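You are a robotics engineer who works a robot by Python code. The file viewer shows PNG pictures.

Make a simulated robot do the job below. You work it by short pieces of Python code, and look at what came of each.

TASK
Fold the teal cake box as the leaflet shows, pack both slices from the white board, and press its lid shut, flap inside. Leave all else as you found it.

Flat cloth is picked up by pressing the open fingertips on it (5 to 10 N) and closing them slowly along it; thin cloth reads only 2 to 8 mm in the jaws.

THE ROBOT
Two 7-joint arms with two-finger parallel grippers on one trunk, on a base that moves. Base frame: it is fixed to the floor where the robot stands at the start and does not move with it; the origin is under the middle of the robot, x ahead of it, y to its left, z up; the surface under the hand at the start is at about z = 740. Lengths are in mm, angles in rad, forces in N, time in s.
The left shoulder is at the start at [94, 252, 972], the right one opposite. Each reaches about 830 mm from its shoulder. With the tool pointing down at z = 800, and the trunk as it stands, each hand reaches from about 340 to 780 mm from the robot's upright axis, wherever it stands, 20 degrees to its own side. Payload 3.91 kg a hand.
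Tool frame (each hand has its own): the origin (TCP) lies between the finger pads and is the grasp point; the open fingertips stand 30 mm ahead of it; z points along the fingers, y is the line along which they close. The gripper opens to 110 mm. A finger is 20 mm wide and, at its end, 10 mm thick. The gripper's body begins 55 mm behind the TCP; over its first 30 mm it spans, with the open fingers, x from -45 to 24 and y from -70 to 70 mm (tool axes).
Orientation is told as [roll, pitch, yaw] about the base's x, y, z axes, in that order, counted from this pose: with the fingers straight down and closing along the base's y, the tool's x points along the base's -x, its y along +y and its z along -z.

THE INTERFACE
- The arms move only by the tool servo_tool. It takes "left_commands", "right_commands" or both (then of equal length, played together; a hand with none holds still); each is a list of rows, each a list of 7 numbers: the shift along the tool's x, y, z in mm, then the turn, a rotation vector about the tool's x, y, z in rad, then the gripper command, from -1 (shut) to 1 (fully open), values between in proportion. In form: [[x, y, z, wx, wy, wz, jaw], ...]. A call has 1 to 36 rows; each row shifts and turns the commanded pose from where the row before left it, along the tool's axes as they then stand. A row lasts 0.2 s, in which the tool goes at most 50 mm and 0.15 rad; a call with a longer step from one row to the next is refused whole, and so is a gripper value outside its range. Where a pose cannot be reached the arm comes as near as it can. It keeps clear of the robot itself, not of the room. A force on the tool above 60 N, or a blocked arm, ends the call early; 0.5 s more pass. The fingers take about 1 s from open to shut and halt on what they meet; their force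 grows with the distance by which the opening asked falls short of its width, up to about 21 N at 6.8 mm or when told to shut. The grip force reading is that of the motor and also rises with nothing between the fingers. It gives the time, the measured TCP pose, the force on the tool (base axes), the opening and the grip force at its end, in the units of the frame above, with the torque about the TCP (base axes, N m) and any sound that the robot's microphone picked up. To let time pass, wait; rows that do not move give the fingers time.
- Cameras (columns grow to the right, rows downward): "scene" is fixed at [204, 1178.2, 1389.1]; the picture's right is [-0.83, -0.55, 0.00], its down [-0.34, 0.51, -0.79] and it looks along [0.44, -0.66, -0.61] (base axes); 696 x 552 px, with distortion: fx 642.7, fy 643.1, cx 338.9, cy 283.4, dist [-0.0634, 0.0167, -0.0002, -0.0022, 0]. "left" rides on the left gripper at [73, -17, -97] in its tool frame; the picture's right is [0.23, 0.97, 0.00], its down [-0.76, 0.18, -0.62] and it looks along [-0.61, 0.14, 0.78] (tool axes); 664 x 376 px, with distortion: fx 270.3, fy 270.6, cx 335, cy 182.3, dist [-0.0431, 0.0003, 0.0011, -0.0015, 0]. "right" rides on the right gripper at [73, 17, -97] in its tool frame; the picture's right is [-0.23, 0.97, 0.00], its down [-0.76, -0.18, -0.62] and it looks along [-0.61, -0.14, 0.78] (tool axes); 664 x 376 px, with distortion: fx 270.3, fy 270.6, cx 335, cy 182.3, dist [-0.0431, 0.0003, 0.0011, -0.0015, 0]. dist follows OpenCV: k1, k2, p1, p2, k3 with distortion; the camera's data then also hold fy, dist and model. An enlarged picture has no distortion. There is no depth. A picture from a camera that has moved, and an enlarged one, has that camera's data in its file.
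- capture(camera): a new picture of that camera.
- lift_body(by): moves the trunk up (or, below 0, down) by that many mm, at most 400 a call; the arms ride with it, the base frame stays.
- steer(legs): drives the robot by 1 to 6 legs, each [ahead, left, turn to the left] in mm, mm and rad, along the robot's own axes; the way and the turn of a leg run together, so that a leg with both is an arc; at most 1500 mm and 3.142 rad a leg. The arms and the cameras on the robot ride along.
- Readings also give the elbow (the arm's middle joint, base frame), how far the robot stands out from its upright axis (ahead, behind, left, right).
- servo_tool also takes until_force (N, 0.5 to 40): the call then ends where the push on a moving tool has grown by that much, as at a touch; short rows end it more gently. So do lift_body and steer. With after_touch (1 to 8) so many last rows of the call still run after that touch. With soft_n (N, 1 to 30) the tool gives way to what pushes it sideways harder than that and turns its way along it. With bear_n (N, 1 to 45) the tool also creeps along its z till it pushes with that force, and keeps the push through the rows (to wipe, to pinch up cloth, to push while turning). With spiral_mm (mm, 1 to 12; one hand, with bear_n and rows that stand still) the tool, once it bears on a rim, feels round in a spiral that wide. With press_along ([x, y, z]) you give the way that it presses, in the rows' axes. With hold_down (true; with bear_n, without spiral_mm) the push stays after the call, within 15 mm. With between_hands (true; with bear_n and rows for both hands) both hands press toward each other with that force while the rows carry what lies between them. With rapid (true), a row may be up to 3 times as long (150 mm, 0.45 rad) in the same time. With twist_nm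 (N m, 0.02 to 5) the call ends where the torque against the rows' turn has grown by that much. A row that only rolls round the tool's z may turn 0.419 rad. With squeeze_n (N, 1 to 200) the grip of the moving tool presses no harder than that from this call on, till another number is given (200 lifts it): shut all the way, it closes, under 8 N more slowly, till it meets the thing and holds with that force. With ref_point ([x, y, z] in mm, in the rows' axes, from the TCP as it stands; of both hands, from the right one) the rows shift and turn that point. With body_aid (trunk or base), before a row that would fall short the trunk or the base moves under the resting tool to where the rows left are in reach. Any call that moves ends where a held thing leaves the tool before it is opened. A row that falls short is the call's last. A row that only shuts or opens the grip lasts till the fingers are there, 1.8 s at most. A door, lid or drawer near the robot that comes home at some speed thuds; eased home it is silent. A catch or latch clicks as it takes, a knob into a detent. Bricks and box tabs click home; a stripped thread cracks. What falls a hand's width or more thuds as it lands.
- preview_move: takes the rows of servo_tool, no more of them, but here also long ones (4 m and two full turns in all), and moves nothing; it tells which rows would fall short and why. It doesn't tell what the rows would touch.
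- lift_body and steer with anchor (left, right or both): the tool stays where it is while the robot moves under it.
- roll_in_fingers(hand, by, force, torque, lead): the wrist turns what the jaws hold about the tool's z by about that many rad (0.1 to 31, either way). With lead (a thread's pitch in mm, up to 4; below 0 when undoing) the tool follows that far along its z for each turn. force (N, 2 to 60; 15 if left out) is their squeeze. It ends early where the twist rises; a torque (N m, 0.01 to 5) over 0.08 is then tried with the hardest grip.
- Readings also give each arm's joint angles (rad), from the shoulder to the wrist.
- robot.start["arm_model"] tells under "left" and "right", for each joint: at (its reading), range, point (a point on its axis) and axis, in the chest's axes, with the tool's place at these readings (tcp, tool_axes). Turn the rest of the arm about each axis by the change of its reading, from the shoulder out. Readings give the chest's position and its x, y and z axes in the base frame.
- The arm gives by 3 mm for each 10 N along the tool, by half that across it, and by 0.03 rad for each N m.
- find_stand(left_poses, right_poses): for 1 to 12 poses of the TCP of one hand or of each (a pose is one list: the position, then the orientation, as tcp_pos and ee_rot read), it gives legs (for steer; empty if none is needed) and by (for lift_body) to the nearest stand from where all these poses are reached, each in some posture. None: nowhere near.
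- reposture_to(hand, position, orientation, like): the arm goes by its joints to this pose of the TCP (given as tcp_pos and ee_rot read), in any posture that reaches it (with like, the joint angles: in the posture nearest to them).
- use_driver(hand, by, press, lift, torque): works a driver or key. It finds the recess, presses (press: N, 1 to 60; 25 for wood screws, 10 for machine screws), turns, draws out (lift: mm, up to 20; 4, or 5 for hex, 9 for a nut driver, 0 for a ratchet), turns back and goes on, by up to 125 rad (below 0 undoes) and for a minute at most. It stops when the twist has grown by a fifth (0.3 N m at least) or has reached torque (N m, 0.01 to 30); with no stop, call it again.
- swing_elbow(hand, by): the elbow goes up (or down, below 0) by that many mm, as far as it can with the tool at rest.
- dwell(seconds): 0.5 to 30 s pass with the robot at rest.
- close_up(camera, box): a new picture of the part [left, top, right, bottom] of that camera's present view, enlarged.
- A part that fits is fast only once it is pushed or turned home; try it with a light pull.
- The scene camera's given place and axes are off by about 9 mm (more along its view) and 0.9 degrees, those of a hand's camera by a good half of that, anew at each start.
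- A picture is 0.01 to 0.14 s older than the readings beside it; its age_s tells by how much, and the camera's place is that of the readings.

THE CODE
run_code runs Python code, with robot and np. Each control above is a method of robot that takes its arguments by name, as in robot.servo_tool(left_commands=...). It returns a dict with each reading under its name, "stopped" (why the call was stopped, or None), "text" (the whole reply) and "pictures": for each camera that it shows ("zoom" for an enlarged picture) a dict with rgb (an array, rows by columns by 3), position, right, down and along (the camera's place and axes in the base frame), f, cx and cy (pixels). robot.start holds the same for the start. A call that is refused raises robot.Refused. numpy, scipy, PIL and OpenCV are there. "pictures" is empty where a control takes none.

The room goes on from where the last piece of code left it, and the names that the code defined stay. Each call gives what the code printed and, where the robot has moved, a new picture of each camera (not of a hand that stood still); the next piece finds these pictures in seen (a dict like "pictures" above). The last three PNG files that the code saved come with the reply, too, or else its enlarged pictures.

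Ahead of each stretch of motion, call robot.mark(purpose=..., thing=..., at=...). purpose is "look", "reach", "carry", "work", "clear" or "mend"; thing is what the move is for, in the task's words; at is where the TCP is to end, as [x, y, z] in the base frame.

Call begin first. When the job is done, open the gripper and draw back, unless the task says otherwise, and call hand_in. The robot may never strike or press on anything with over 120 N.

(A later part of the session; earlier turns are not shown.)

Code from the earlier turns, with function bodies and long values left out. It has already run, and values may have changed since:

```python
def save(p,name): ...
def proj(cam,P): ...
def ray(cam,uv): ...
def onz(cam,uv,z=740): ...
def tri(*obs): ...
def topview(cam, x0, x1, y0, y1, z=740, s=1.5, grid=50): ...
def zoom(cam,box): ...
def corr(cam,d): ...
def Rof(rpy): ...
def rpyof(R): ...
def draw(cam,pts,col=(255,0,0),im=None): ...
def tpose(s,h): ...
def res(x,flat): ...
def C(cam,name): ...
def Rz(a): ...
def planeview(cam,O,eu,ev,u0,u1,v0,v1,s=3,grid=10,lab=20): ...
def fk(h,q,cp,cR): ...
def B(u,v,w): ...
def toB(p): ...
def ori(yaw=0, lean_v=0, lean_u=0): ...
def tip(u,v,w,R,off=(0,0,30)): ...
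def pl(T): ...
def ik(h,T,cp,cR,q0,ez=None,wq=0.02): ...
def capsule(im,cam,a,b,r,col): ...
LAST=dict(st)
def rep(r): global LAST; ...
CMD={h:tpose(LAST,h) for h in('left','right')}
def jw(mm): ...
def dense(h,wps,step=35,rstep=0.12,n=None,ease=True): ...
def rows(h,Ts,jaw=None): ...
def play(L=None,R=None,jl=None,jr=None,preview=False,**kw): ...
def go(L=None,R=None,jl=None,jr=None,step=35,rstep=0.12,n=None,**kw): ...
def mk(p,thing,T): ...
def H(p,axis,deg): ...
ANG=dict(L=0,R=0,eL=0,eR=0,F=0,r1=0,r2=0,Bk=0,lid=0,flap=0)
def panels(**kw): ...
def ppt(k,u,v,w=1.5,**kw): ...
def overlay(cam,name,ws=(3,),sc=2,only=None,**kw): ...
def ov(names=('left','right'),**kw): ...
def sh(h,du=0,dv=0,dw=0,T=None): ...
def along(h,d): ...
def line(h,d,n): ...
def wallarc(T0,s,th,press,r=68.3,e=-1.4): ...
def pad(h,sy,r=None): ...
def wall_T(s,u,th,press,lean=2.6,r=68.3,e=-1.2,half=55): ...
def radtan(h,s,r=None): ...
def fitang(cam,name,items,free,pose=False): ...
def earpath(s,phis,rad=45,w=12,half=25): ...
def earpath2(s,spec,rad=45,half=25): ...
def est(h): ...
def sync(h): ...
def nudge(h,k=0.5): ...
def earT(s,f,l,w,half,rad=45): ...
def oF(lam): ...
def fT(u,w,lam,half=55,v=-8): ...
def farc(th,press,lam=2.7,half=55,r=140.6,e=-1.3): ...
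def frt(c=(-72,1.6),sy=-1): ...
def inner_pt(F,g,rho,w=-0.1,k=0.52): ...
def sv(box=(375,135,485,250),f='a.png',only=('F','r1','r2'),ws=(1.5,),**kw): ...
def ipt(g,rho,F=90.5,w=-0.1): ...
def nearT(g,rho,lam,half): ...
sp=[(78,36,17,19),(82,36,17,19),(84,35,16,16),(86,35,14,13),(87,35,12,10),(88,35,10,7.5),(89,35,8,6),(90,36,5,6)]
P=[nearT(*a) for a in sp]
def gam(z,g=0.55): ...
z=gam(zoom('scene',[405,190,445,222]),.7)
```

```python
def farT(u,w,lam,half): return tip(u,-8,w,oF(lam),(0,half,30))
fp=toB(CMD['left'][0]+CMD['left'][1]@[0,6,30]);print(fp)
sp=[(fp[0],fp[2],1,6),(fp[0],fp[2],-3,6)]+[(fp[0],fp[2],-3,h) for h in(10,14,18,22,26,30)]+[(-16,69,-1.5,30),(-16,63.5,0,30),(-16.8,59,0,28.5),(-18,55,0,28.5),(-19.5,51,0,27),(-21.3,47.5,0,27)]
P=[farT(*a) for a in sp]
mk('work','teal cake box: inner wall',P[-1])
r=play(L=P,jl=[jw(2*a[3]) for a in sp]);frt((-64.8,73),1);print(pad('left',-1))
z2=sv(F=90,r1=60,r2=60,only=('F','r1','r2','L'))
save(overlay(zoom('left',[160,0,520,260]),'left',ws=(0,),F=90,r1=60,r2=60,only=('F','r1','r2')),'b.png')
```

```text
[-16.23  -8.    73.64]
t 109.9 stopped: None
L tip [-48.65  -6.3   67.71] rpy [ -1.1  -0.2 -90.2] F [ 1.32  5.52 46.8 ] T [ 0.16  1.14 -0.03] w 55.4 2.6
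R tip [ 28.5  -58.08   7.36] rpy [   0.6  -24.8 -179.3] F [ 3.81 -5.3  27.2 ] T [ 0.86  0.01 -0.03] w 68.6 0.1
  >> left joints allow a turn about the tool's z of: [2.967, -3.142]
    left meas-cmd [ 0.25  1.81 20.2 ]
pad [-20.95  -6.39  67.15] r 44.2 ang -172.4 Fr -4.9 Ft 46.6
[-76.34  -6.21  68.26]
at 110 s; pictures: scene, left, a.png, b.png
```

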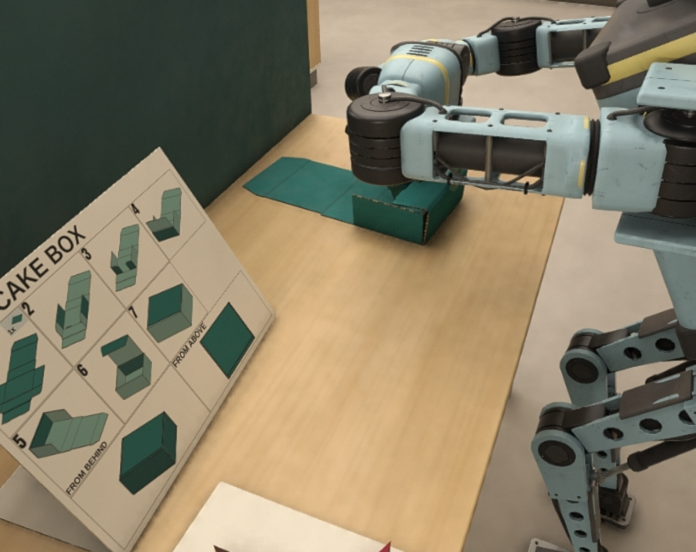

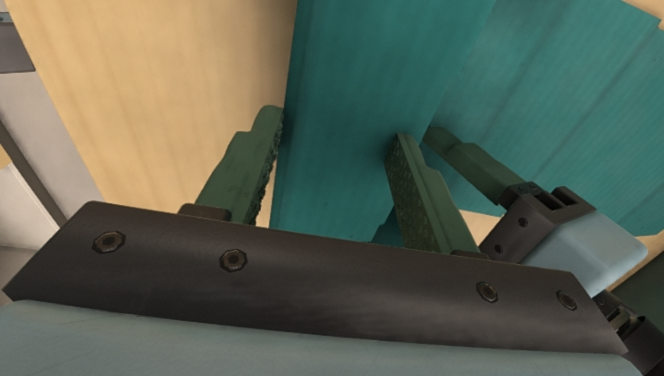

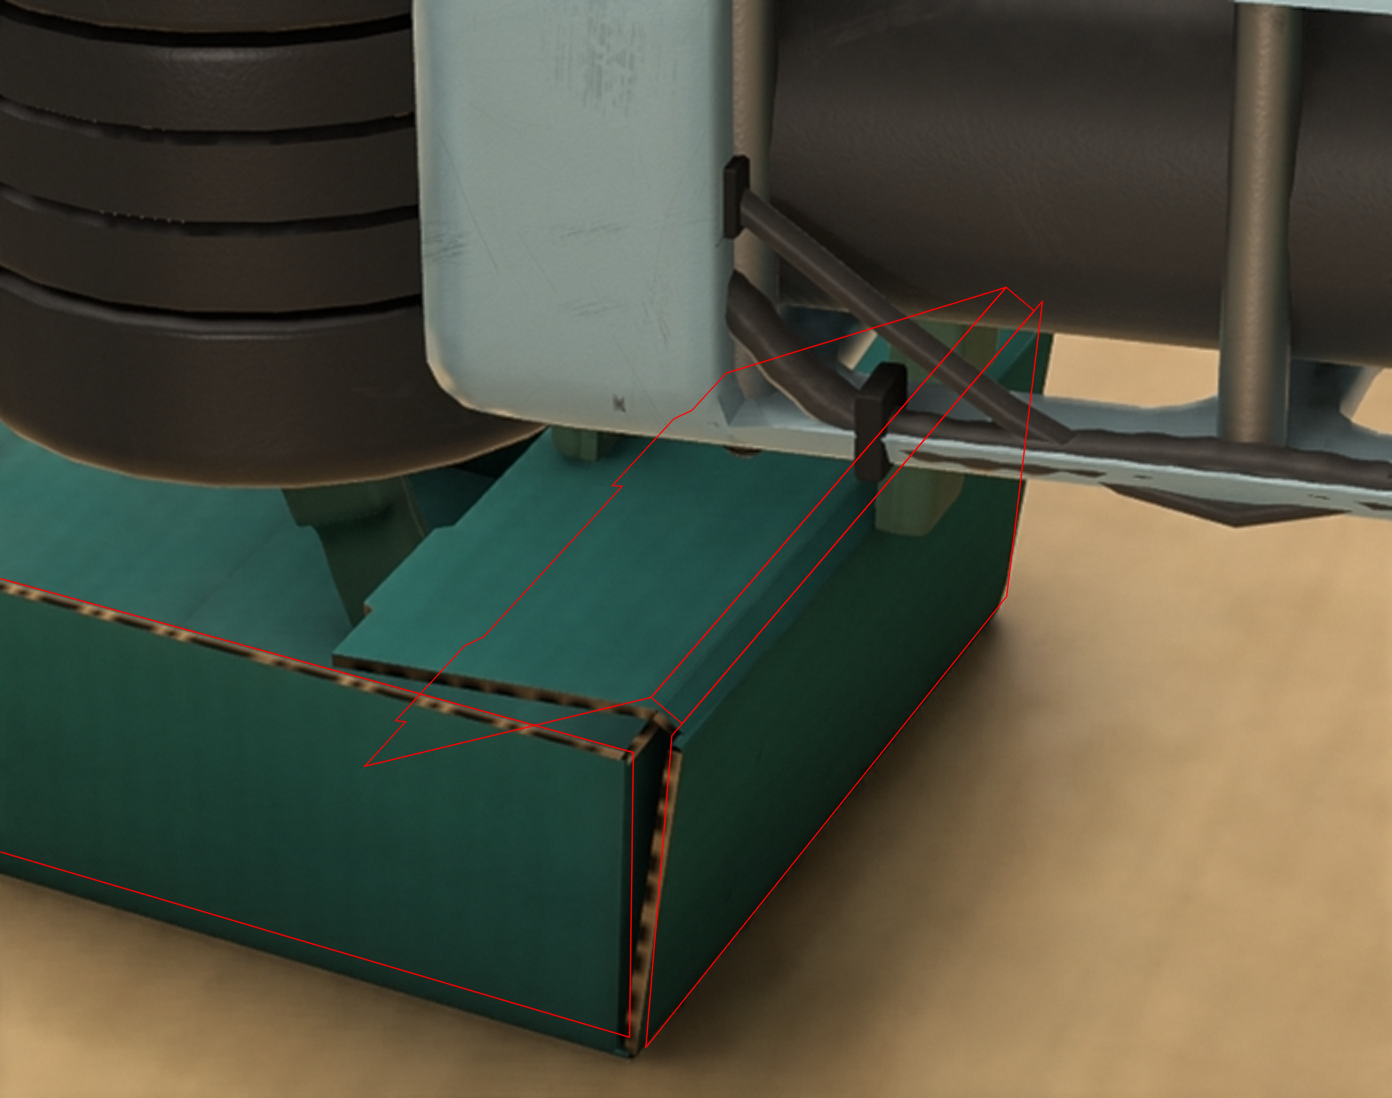

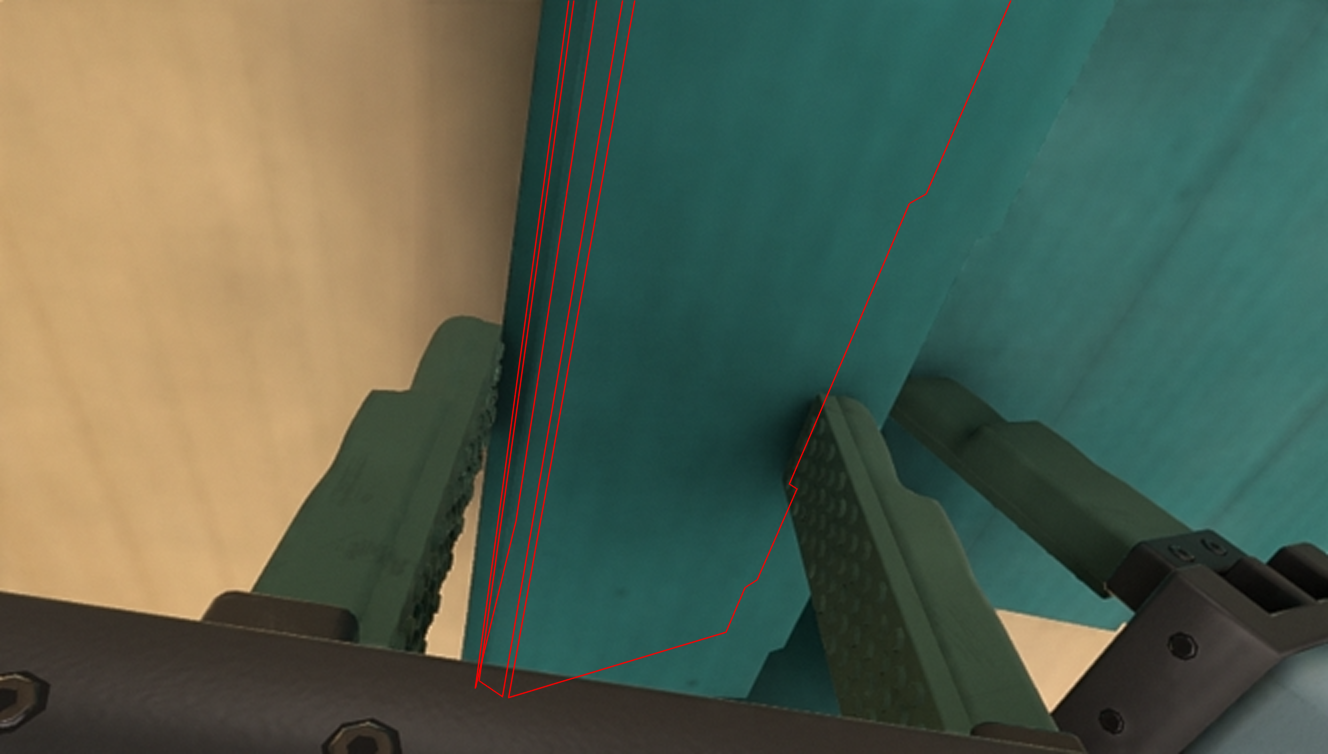

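```python
sp=[(-21.3,56,0,27),(-21,64,-1,27),(-20,67.5,-2,27),(-18,67.5,-2,30),(-16.5,67.5,-2,33),(-15.5,67,-1,35.5)]
P=[farT(*a) for a in sp]
mk('mend','teal cake box: inner wall',P[-1])
r=play(L=P,jl=[jw(2*a[3]) for a in sp]);frt((-64.8,73),1);print(pad('left',-1))
z2=sv(F=90,r1=60,r2=35,only=('F','r1','r2','L'))
save(overlay(zoom('left',[160,0,520,260]),'left',ws=(0,),F=90,r1=60,r2=35,only=('F','r1','r2')),'b.png')
```

```text
t 111.4 stopped: None
L tip [-50.8   -6.91  63.91] rpy [ -1.7   0.5 -89.7] F [ 1.4  -0.01  1.7 ] T [ 0.02 -0.12  0.04] w 71.8 0.6
R tip [ 27.28 -58.31   6.25] rpy [   0.4  -25.2 -179.2] F [-0.73 -5.76 27.  ] T [ 0.82  0.09 -0.05] w 68.5 0.1
  >> left joints allow a turn about the tool's z of: [2.269, -2.967]
    left meas-cmd [ 0.55  0.85 -3.71]
pad [-14.91  -6.69  62.87] r 50.9 ang -168.5 Fr 1.0 Ft 1.9
[-86.68  -7.13  64.95]
at 111 s; pictures: scene, left, a.png, b.png
```

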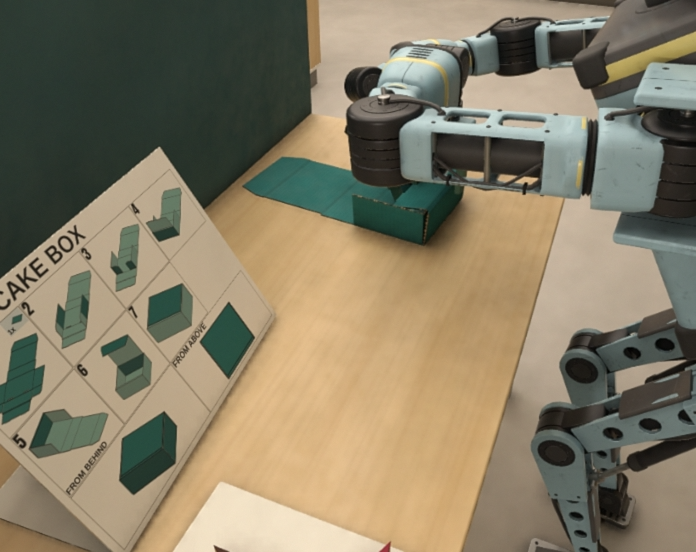

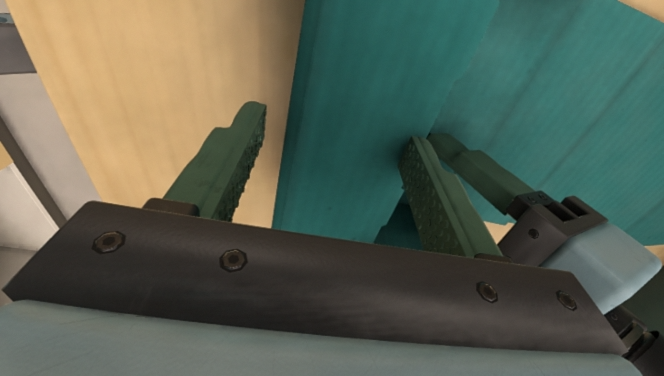

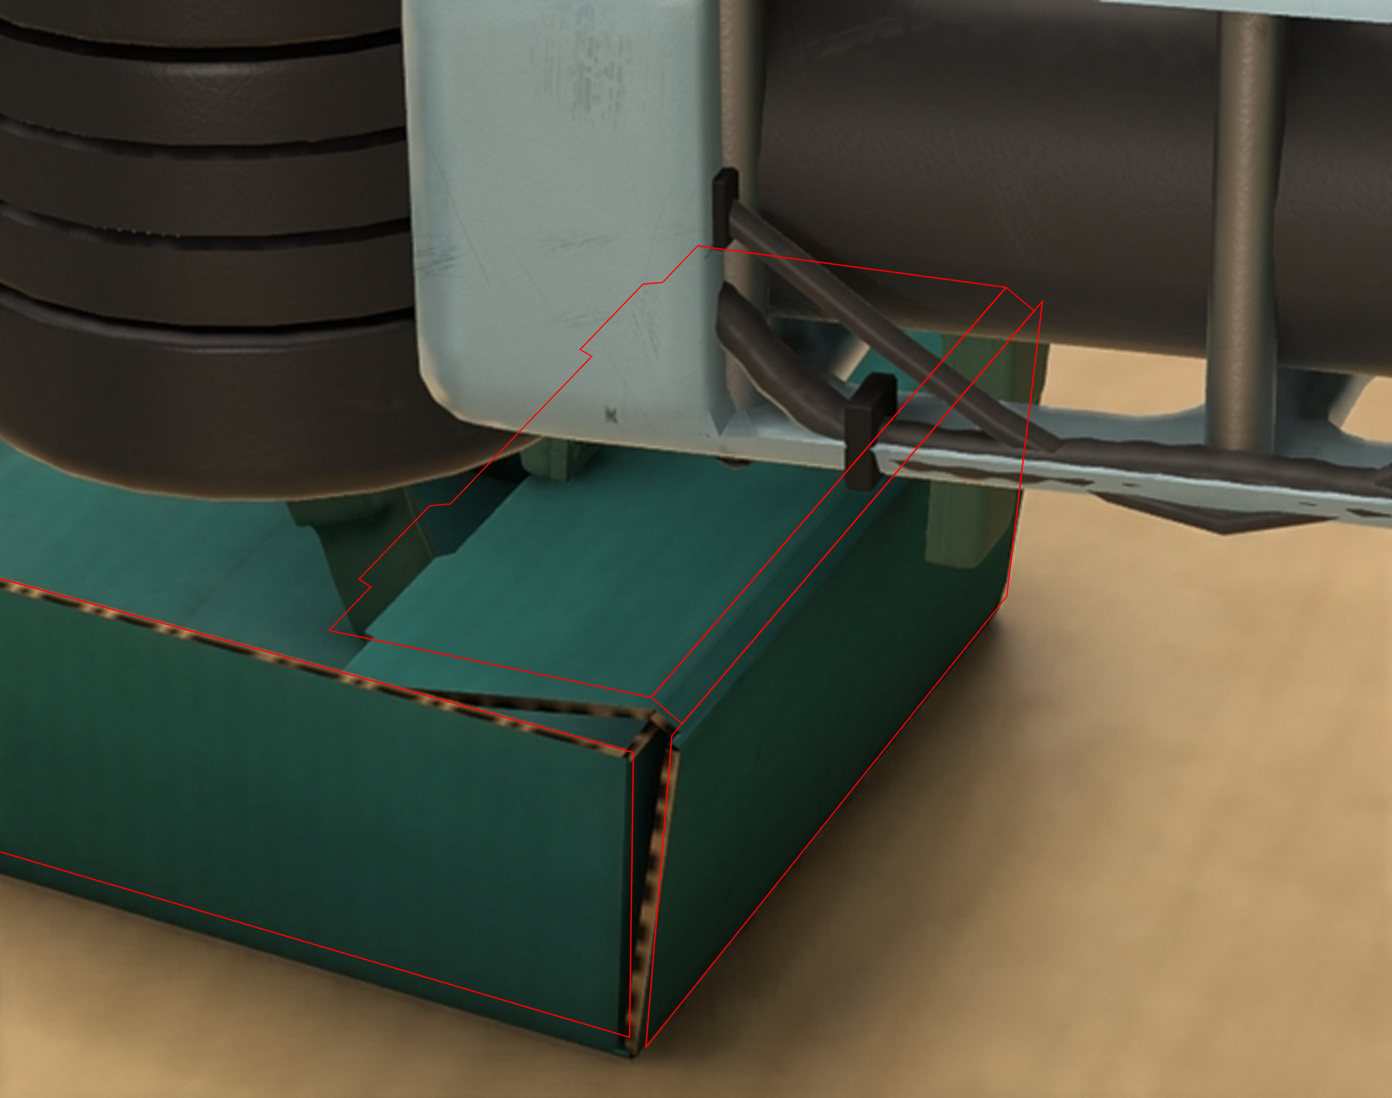

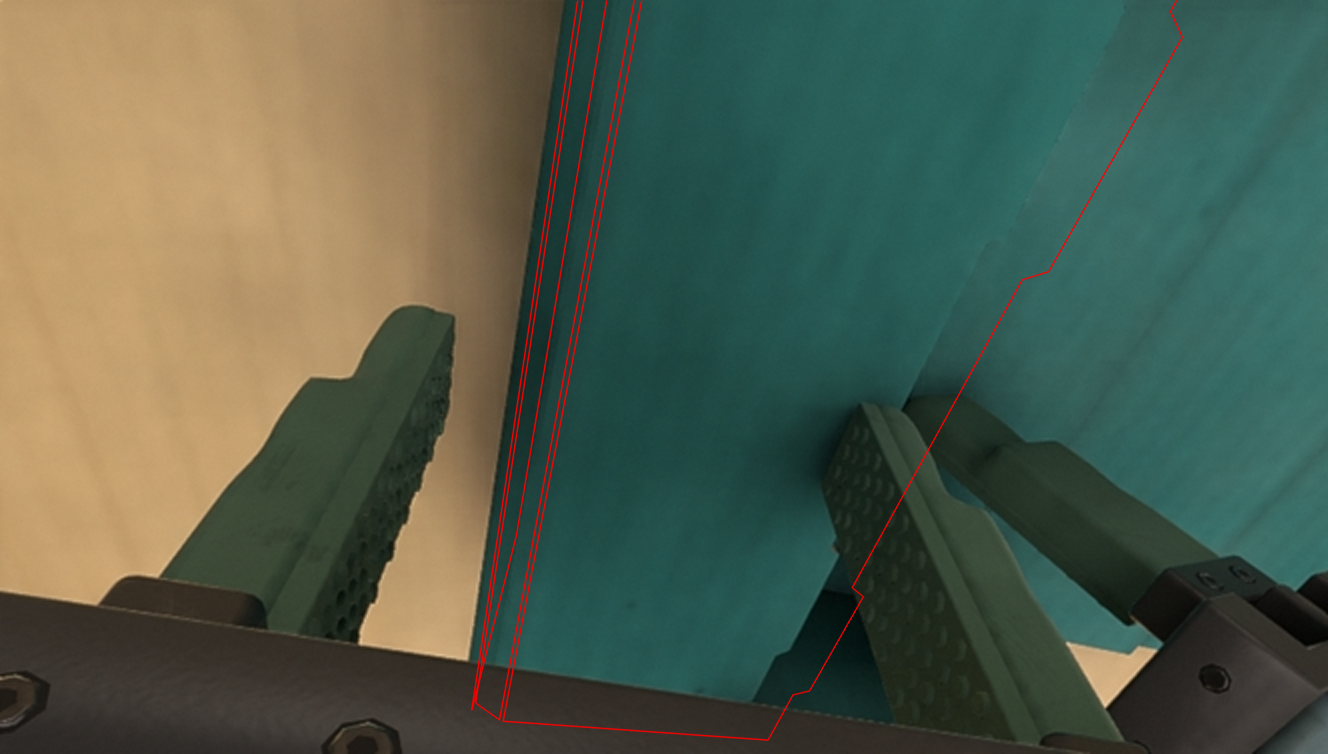

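```python
nudge('left',0.85)
def strad(g,rho=52,r2=(-65,73.3),near=-73.3):
    t=np.radians(g);u=r2[0]+rho*np.sin(t)-1.6*np.cos(t);w=r2[1]+rho*np.cos(t)+1.6*np.sin(t)
    return (u,w,0,(u-near)/2)
sp=[(-15,60,-.5,32.5),strad(110,near=-74.5)]+[strad(g) for g in(118,126,133,140)]
P=[farT(*a) for a in sp]
mk('work','teal cake box: inner wall',P[-1])
r=play(L=P,jl=[jw(2*a[3]) for a in sp]);frt((-64.8,73),1);print(pad('left',-1))
if np.linalg.norm(r['left_force'])<9:
    sp=[strad(g) for g in(147,154,160,166)]
    P=[farT(*a) for a in sp];mk('work','teal cake box: inner wall',P[-1])
    r=play(L=P,jl=[jw(2*a[3]) for a in sp]);frt((-64.8,73),1);print(pad('left',-1))
z2=sv(F=90,r1=60,r2=106,only=('F','r1','r2','L'))
save(gam(zoom('left',[200,0,480,240]),.7),'b.png')
z=gam(zoom('right',[150,150,430,280]));save(overlay(z,'right',ws=(0,),F=90,r1=60,r2=106,only=('r2','slotL','slotR')),'c.png')
```

```text
t 113.2 stopped: None
L tip [-51.49  -7.69  31.6 ] rpy [  0.3   0.1 -90.2] F [ 1.29 -0.2   2.  ] T [-0.01 -0.13 -0.01] w 42.2 0.8
R tip [ 27.28 -58.34   6.35] rpy [   0.5  -25.2 -179.2] F [-0.04 -4.51 25.4 ] T [0.81 0.12 0.  ] w 69.0 0.1
  >> left joints allow a turn about the tool's z of: [2.967, -3.142]
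    left meas-cmd [ 0.15  0.28 -2.89]
pad [-30.39  -7.76  31.73] r 53.7 ang -129.8 Fr -0.7 Ft 2.3
[-72.59  -7.62  31.47]
t 114.5 stopped: None
L tip [-64.12  -7.48  23.5 ] rpy [  0.3   0.2 -90.2] F [-4.41  2.74  8.6 ] T [ 0.02  0.07 -0.01] w 19.1 13.3
R tip [ 27.31 -58.24   6.43] rpy [   0.5  -25.1 -179.3] F [ 2.04 -4.87 24.1 ] T [ 0.79  0.1  -0.01] w 69.0 0.0
  >> left joints allow a turn about the tool's z of: [2.967, -3.142]
    left meas-cmd [-2.21  0.43  0.27]
pad [-54.57  -7.51  23.56] r 50.5 ang -101.7 Fr -9.3 Ft -2.6
[-73.67  -7.45  23.44]
at 115 s; pictures: scene, left, a.png, b.png, c.png
```

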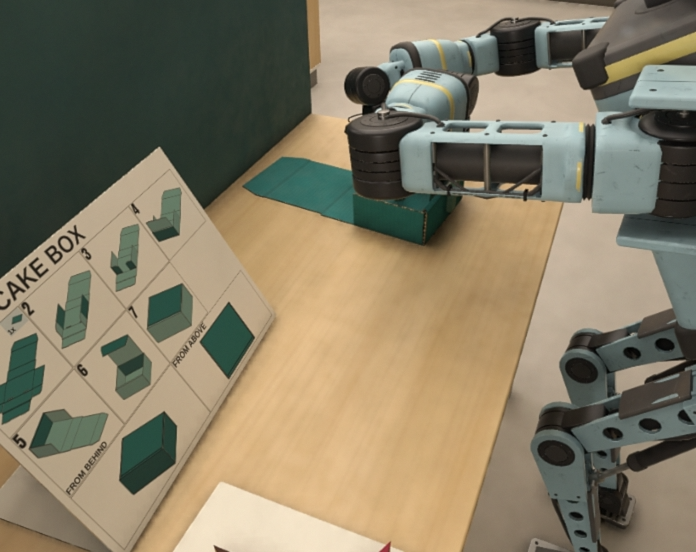

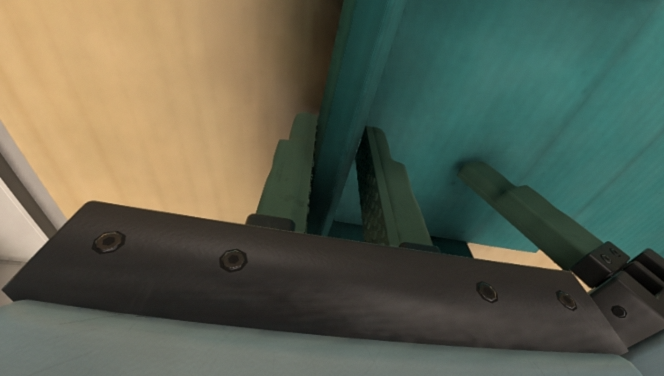

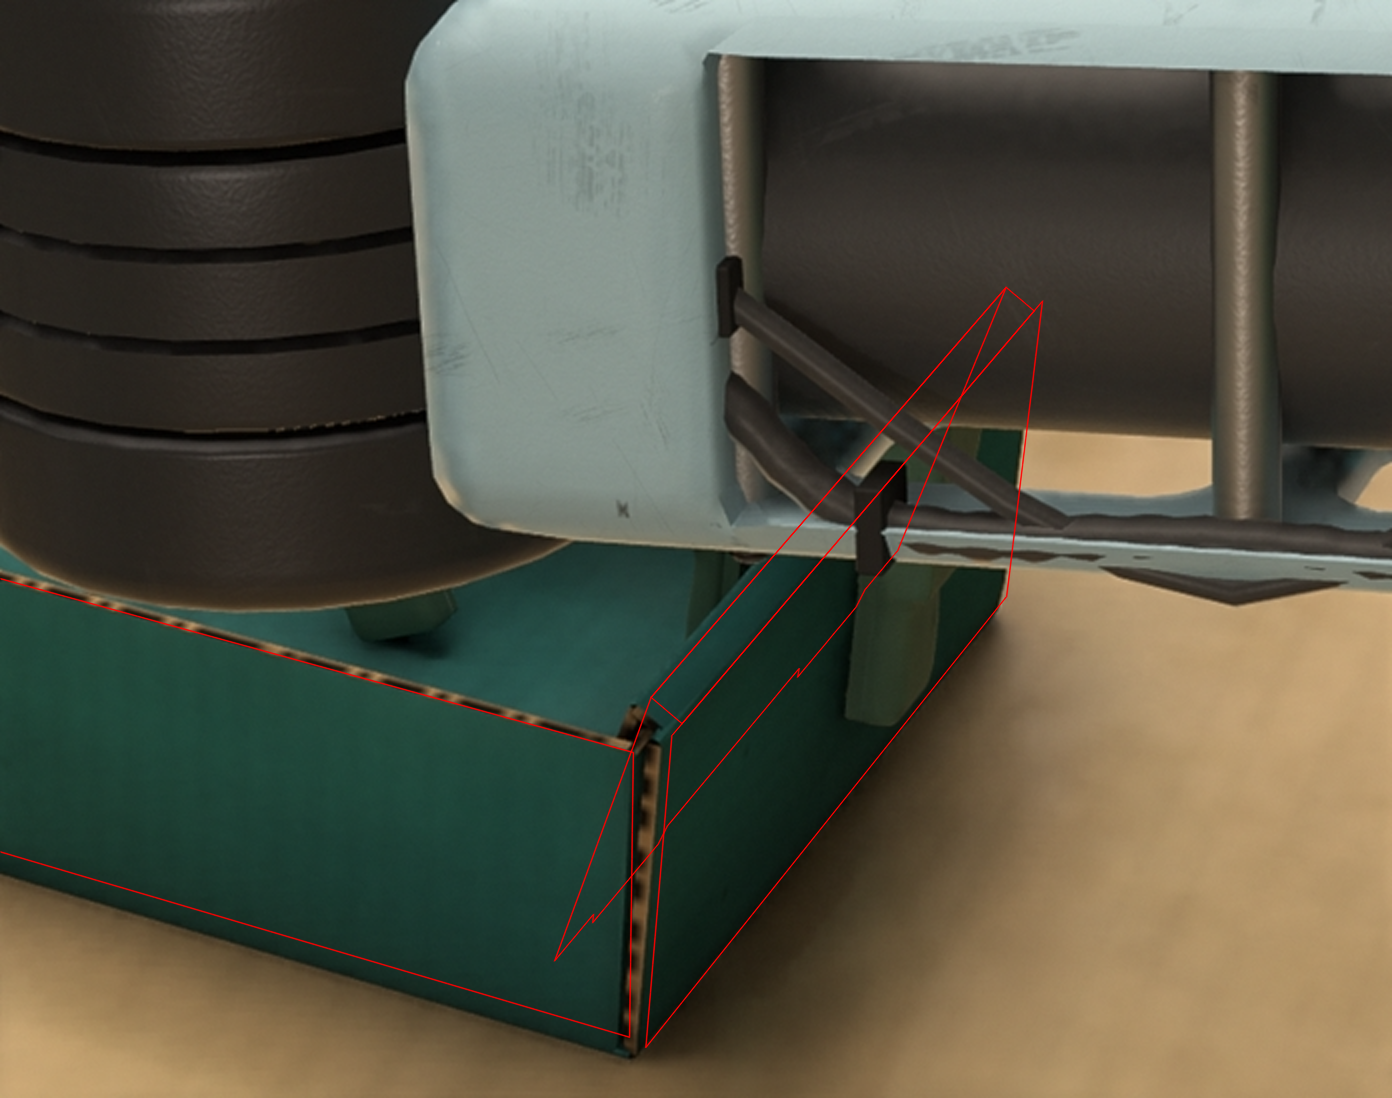

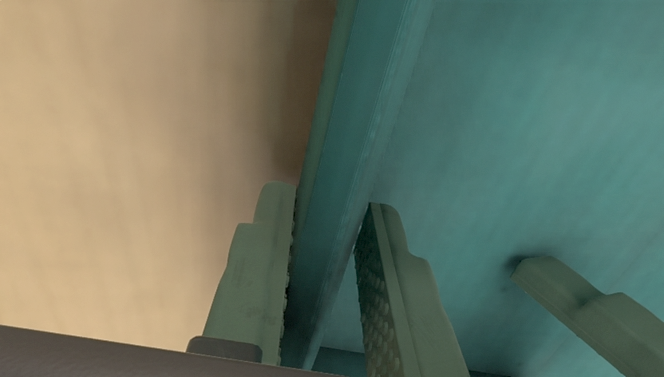

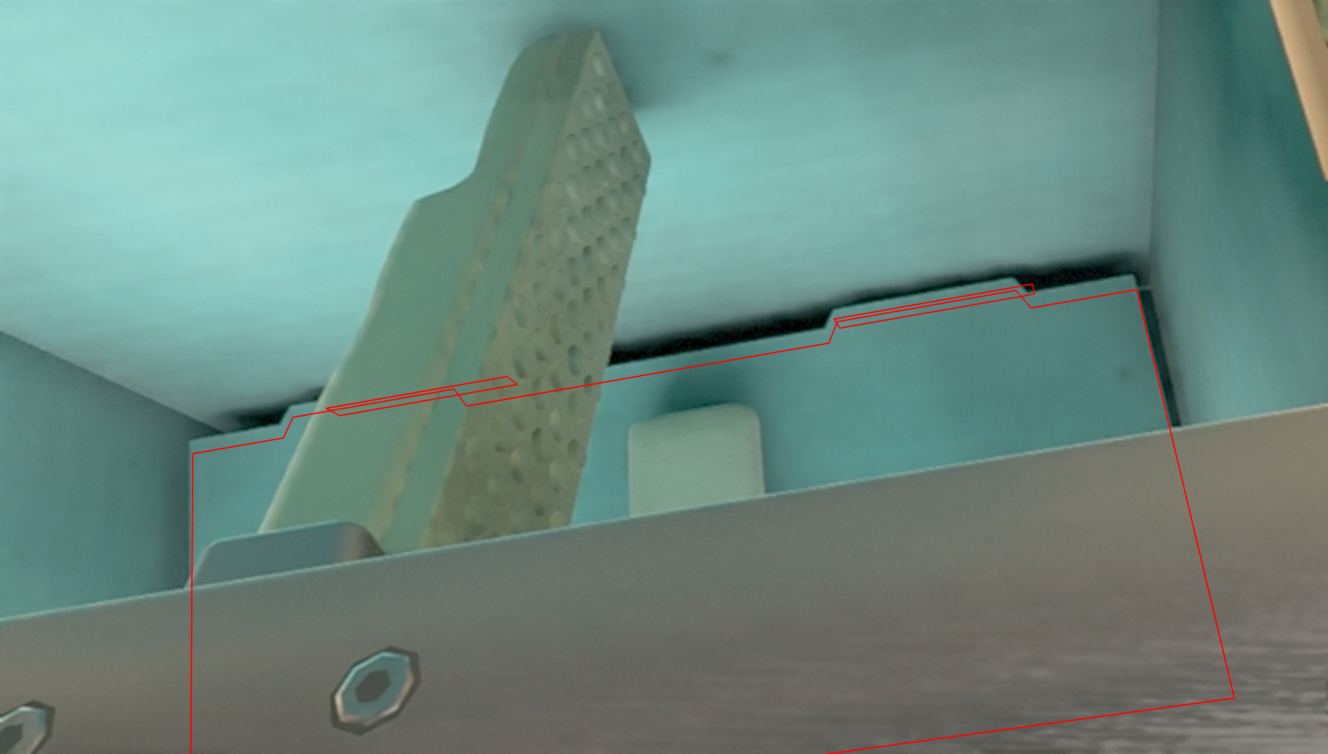

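```python
nudge('left',0.7);c=toB(CMD['left'][0]+CMD['left'][1]@[0,0,30]);print(c)
P=[tip(u,-8,w,oF(0)) for u,w in((-64.3,23),(-66,23.8),(-67.5,23.8),(-68,23.8),(-68,23.8),(-68,23.8))]
mk('work','teal cake box: inner wall tabs',P[-1])
r=play(L=P,jl=[jw(a) for a in(22,17,13,9,4,0)]);print(pad('left',-1),pad('left',1))
z=gam(zoom('scene',[400,185,460,250]),.7);save(z,'a.png')
save(gam(zoom('left',[200,0,480,240]),.7),'b.png')
z=gam(zoom('right',[150,150,430,280]));save(z,'c.png')
```

```text
[-63.    -7.93  21.61]
t 116.5 stopped: None
L tip [-67.81  -7.23  23.7 ] rpy [ -0.2   0.2 -90.3] F [-4.37  3.24  0.7 ] T [-0.04 -0.07 -0.02] w 8.6 14.0
R tip [ 27.35 -58.18   6.32] rpy [   0.5  -25.  -179.2] F [-0.35 -4.69 25.7 ] T [0.81 0.08 0.01] w 68.6 0.0
  >> left joints allow a turn about the tool's z of: [2.967, -3.142]
    left meas-cmd [ 0.31  0.68 -0.1 ]
[-72.11  -7.21  23.72] [-63.51  -7.25  23.68]
at 117 s; pictures: scene, left, a.png, b.png, c.png
```

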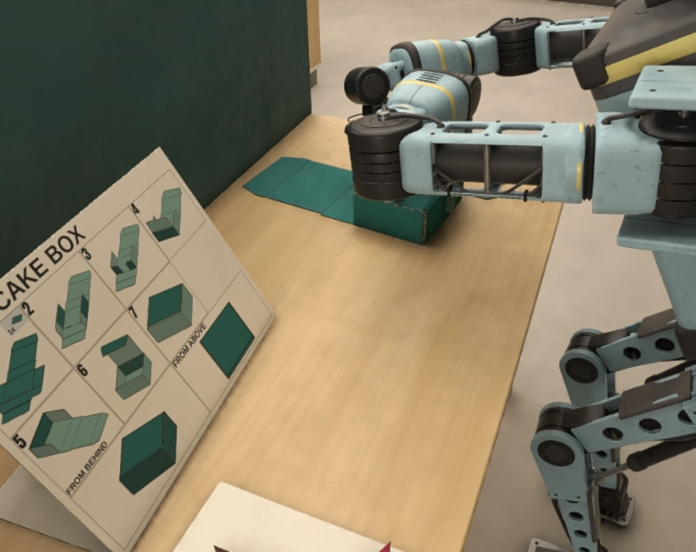

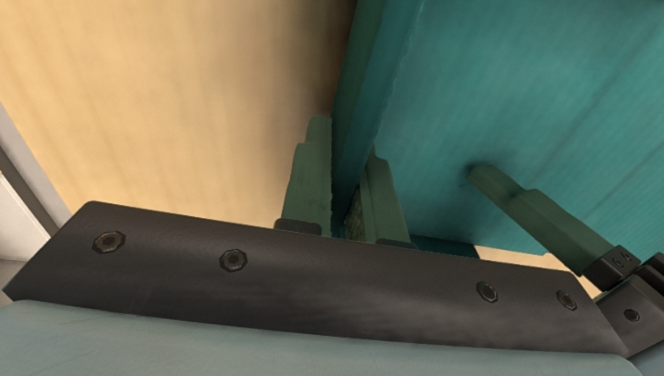

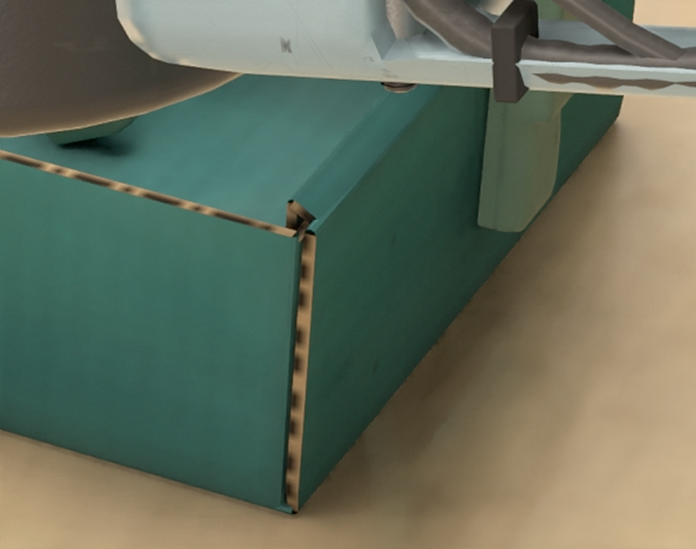

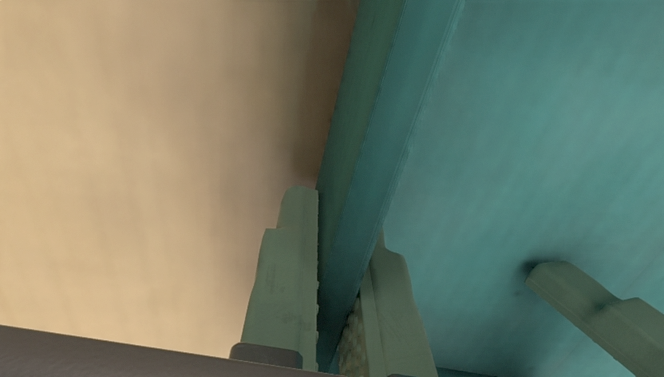

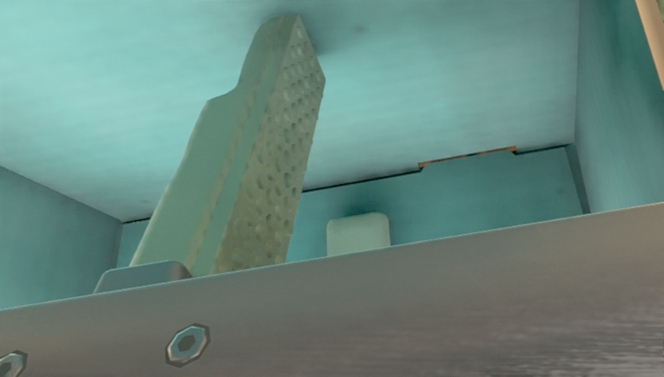

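```python
P=[tip(-68.6,-7.5,w,oF(0)) for w in(21.5,19,16.5,14,11.5,9,7)]
mk('work','teal cake box: inner wall tabs',P[-1])
r=play(L=P,until_force=35);print(pad('left',-1),pad('left',1))
z=gam(zoom('scene',[400,185,460,250]),.7);save(z,'a.png')
z=gam(zoom('right',[150,150,430,280]));save(z,'c.png')
```

```text
t 118.6 stopped: None
L tip [-67.96  -6.69  16.  ] rpy [ -0.1  -0.2 -90.2] F [-1.17  1.79 19.2 ] T [-0.04  0.11 -0.15] w 8.6 21.2
R tip [ 27.33 -58.18   6.38] rpy [   0.6  -24.9 -179.3] F [ 1.53 -5.03 24.7 ] T [ 0.77  0.11 -0.06] w 68.6 0.1
  >> left joints allow a turn about the tool's z of: [2.967, -3.142]
    left meas-cmd [0.67 0.9  9.  ]
[-72.26  -6.67  16.  ] [-63.66  -6.7   16.  ]
at 119 s; pictures: scene, left, a.png, c.png
```

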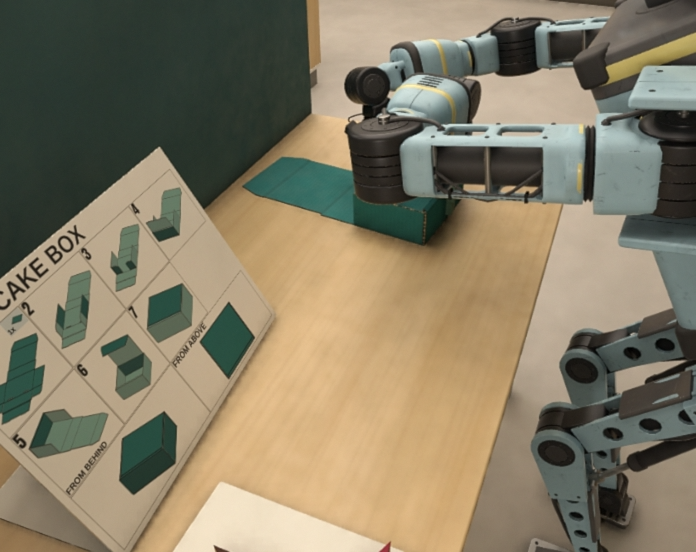

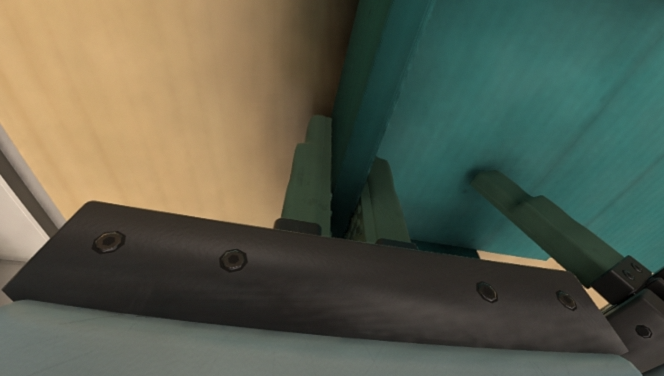

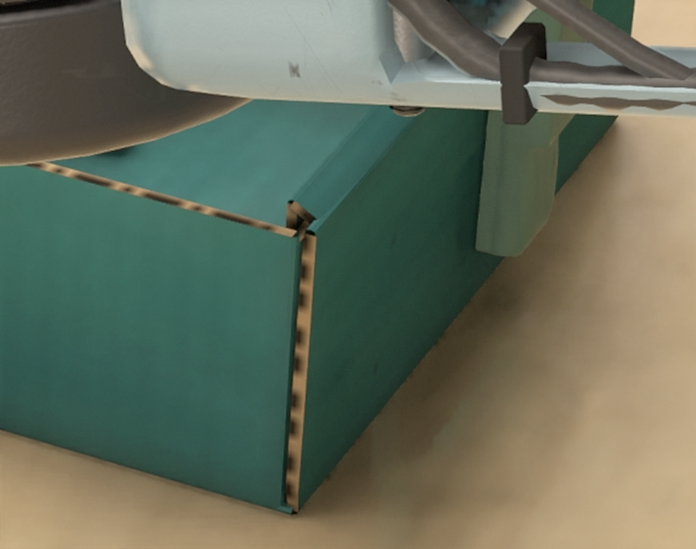

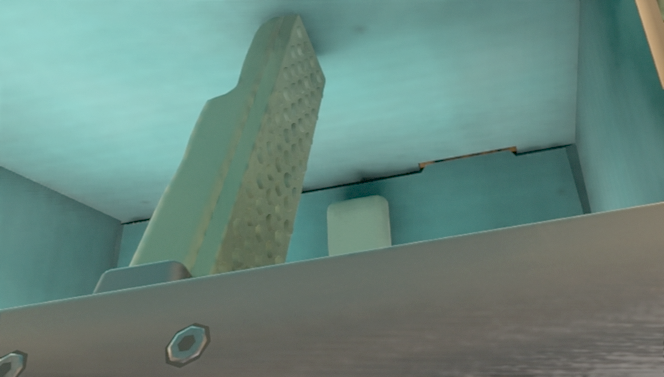

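```python
z=gam(zoom('scene',[400,185,460,250]),.7)
x=fitang(z,'scene',[('F',(-140,92.6,1.5),(310,235)),('F',(-72,92.6,1.5),(293,511)),('L',(-68,159.3,1.5),(297,235)),('r1',(-147.3,88,1.5),(291,204)),('r1',(-140,88,1.5),(313,222))],{'F':90,'L':85,'r1':60},pose=True)
z=gam(zoom('scene',[415,199,437,217]),.6);save(z,'a.png')
z=gam(zoom('right',[300,195,420,255]));save(z,'b.png')
z=gam(zoom('right',[0,120,240,300]));save(overlay(z,'right',L=x[1],only=('L','floor')),'c.png')
print(LAST['left_elbow'],LAST['right_elbow'],LAST['left_joint angles'],LAST['right_joint angles'])
def armpts(h,r=None):
    r=r or LAST;P,R=fk(h,r[h+'_joint angles'],np.array(r['chest position']),np.array(r['chest axes']).T);return np.array([toB(p) for p in P])
print(armpts('left'),armpts('right'))
```

```text
['F', 'L', 'r1'] [90.87 87.85 50.72 22.31 26.35 15.12] res [ 1.4  0.2  0.8  1.9 -0.9 -0.3 -2.9 -3.3  1.7  1.3  1.1  1.3  0.8]
[567.6, 515.6, 1008.9] [613.0, -55.0, 982.7] [1.958, 0.194, -1.663, 1.773, 1.386, -1.482, 0.01] [1.88, 0.197, -1.518, 1.082, 1.686, -1.745, -2.244]
[[-418.79  190.22  326.27]
 [-419.52  260.22  326.29]
 [-323.11  280.48  309.76]
 [ -92.85  298.5   267.59]
 [ -64.64  200.7   253.38]
 [ -67.53   -7.49  235.1 ]
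 [ -67.73   -7.56  180.08]
 [ -68.13   -7.7    45.06]] [[-414.98 -173.77  326.2 ]
 [-414.25 -243.77  326.19]
 [-319.17 -262.37  302.22]
 [ -91.41 -276.13  246.39]
 [  -8.21 -218.32  229.21]
 [ 120.7   -55.57  206.3 ]
 [  97.47  -56.42  156.37]
 [  40.55  -58.62   34.06]]
at 119 s; pictures: a.png, b.png, c.png
```

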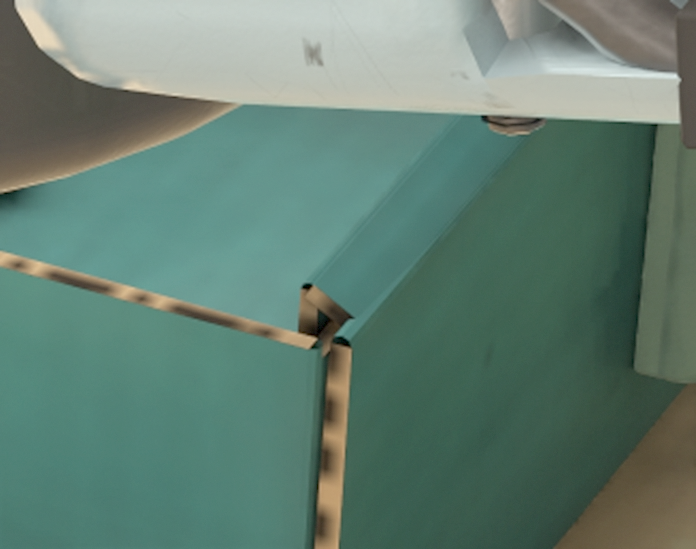

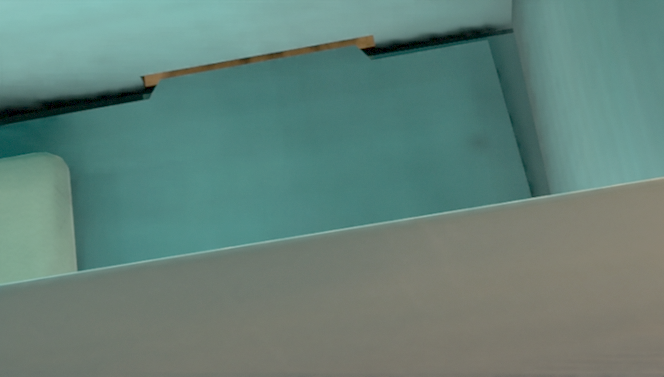

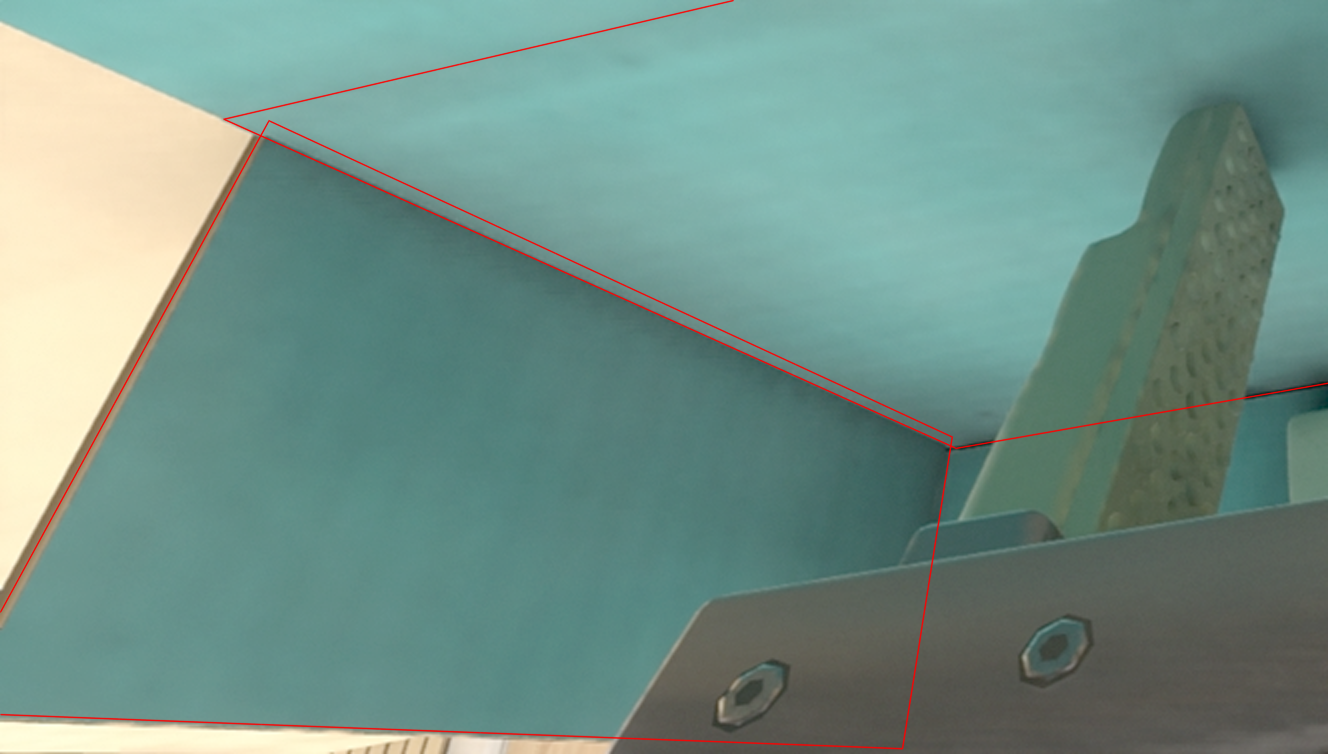

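```python
sync('right');ANG.update(F=90.5,r1=58,r2=121,L=88,eL=90,eR=90)
W=[tip(36,-64,35,ori(180,0,25)),tip(35,-72,85,ori(172,-5,22)),tip(-20,-95,105,ori(125,-20,8)),tip(-66,-66,92,ori(90,-25))]
go(R=W,step=25,preview=True)
mk('reach','teal cake box: top of the inner wall',W[-1])
r=go(R=W,step=25,jr=[jw(70)]*6+[-1])
ov(('right',),only=['R','F','r1','r2','floor'])
```

```text
17 every row is in reach
t 122.5 stopped: None
L tip [-67.86  -6.69  16.  ] rpy [ -0.1  -0.2 -90.2] F [-3.88  1.7  19.9 ] T [-0.09 -0.   -0.11] w 8.5 20.8
R tip [-64.78 -67.81  89.29] rpy [  0.5 -24.9  89.5] F [ 0.14  0.59 -0.1 ] T [ 0.01 -0.   -0.03] w 0.2 15.1
  >> right joints allow a turn about the tool's z of: [2.618, -2.793]
    right meas-cmd [ 1.34 -1.77 -2.69]
at 122 s; pictures: scene, right, a.png
```

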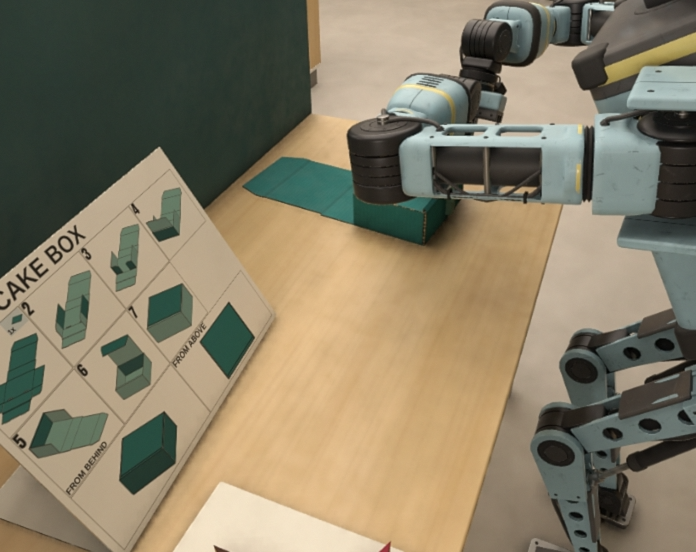

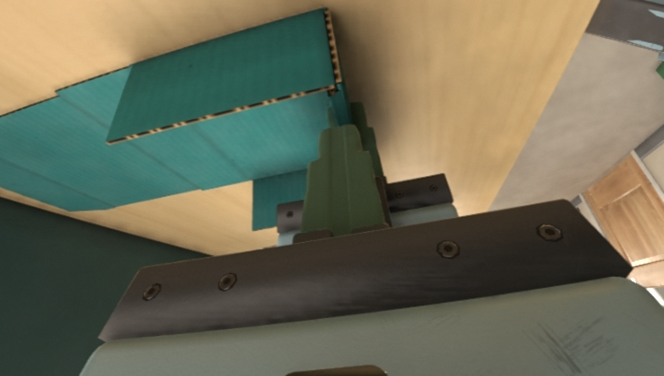

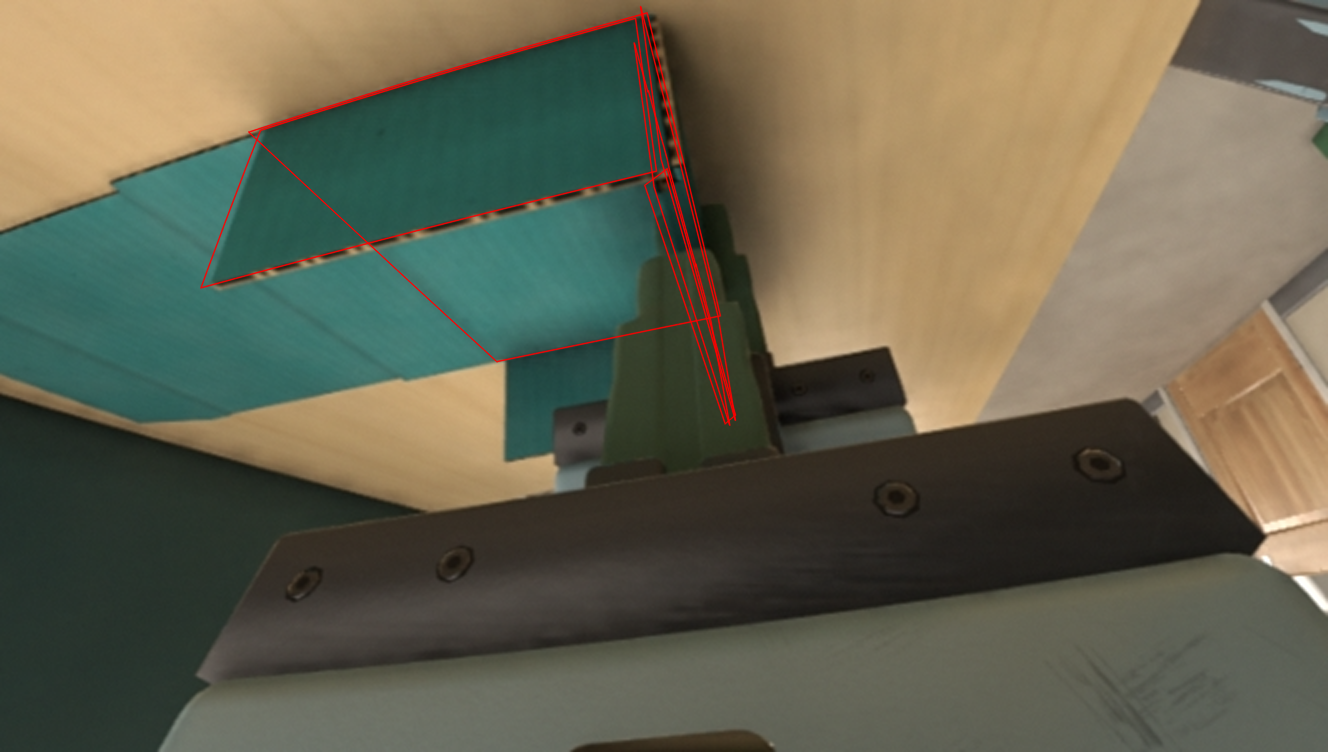

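```python
nudge('right',0.8)
P=[tip(-66.5,-66,w,ori(90,-25)) for w in(83,80,77,74,71,68,65,62,60)]
mk('work','teal cake box: top of the inner wall',tip(-66.5,-66,75,ori(90,-25)))
r=play(R=P,until_force=35)
z=gam(zoom('scene',[400,185,460,250]),.7);save(z,'a.png')
save(gam(zoom('right',[270,0,410,140]),.7),'b.png')
```

```text
t 125.0 stopped: stopped in row 9 (right hand): the force on the tool changed by as much as was asked; the commanded pose now lies on the row's line, as far along as the tool got
L tip [-65.54  -7.27  14.2 ] rpy [  0.1  -0.2 -90.2] F [-1.15  2.09  1.1 ] T [-0.08 -0.09 -0.07] w 8.9 21.5
R tip [-64.73 -66.04  76.91] rpy [ -0.5 -25.4  90.2] F [ 1.25 -2.    4.3 ] T [-0.05 -0.03  0.  ] w 0.2 15.1
  >> right joints allow a turn about the tool's z of: [2.443, -2.793] | stopped in row 9 (right hand): the force on the tool changed by as much as was asked; the commanded pose now lies on the row's line, as far along as the tool got
    right meas-cmd [ 1.56 -0.25 16.81]
at 125 s; pictures: scene, right, a.png, b.png
```

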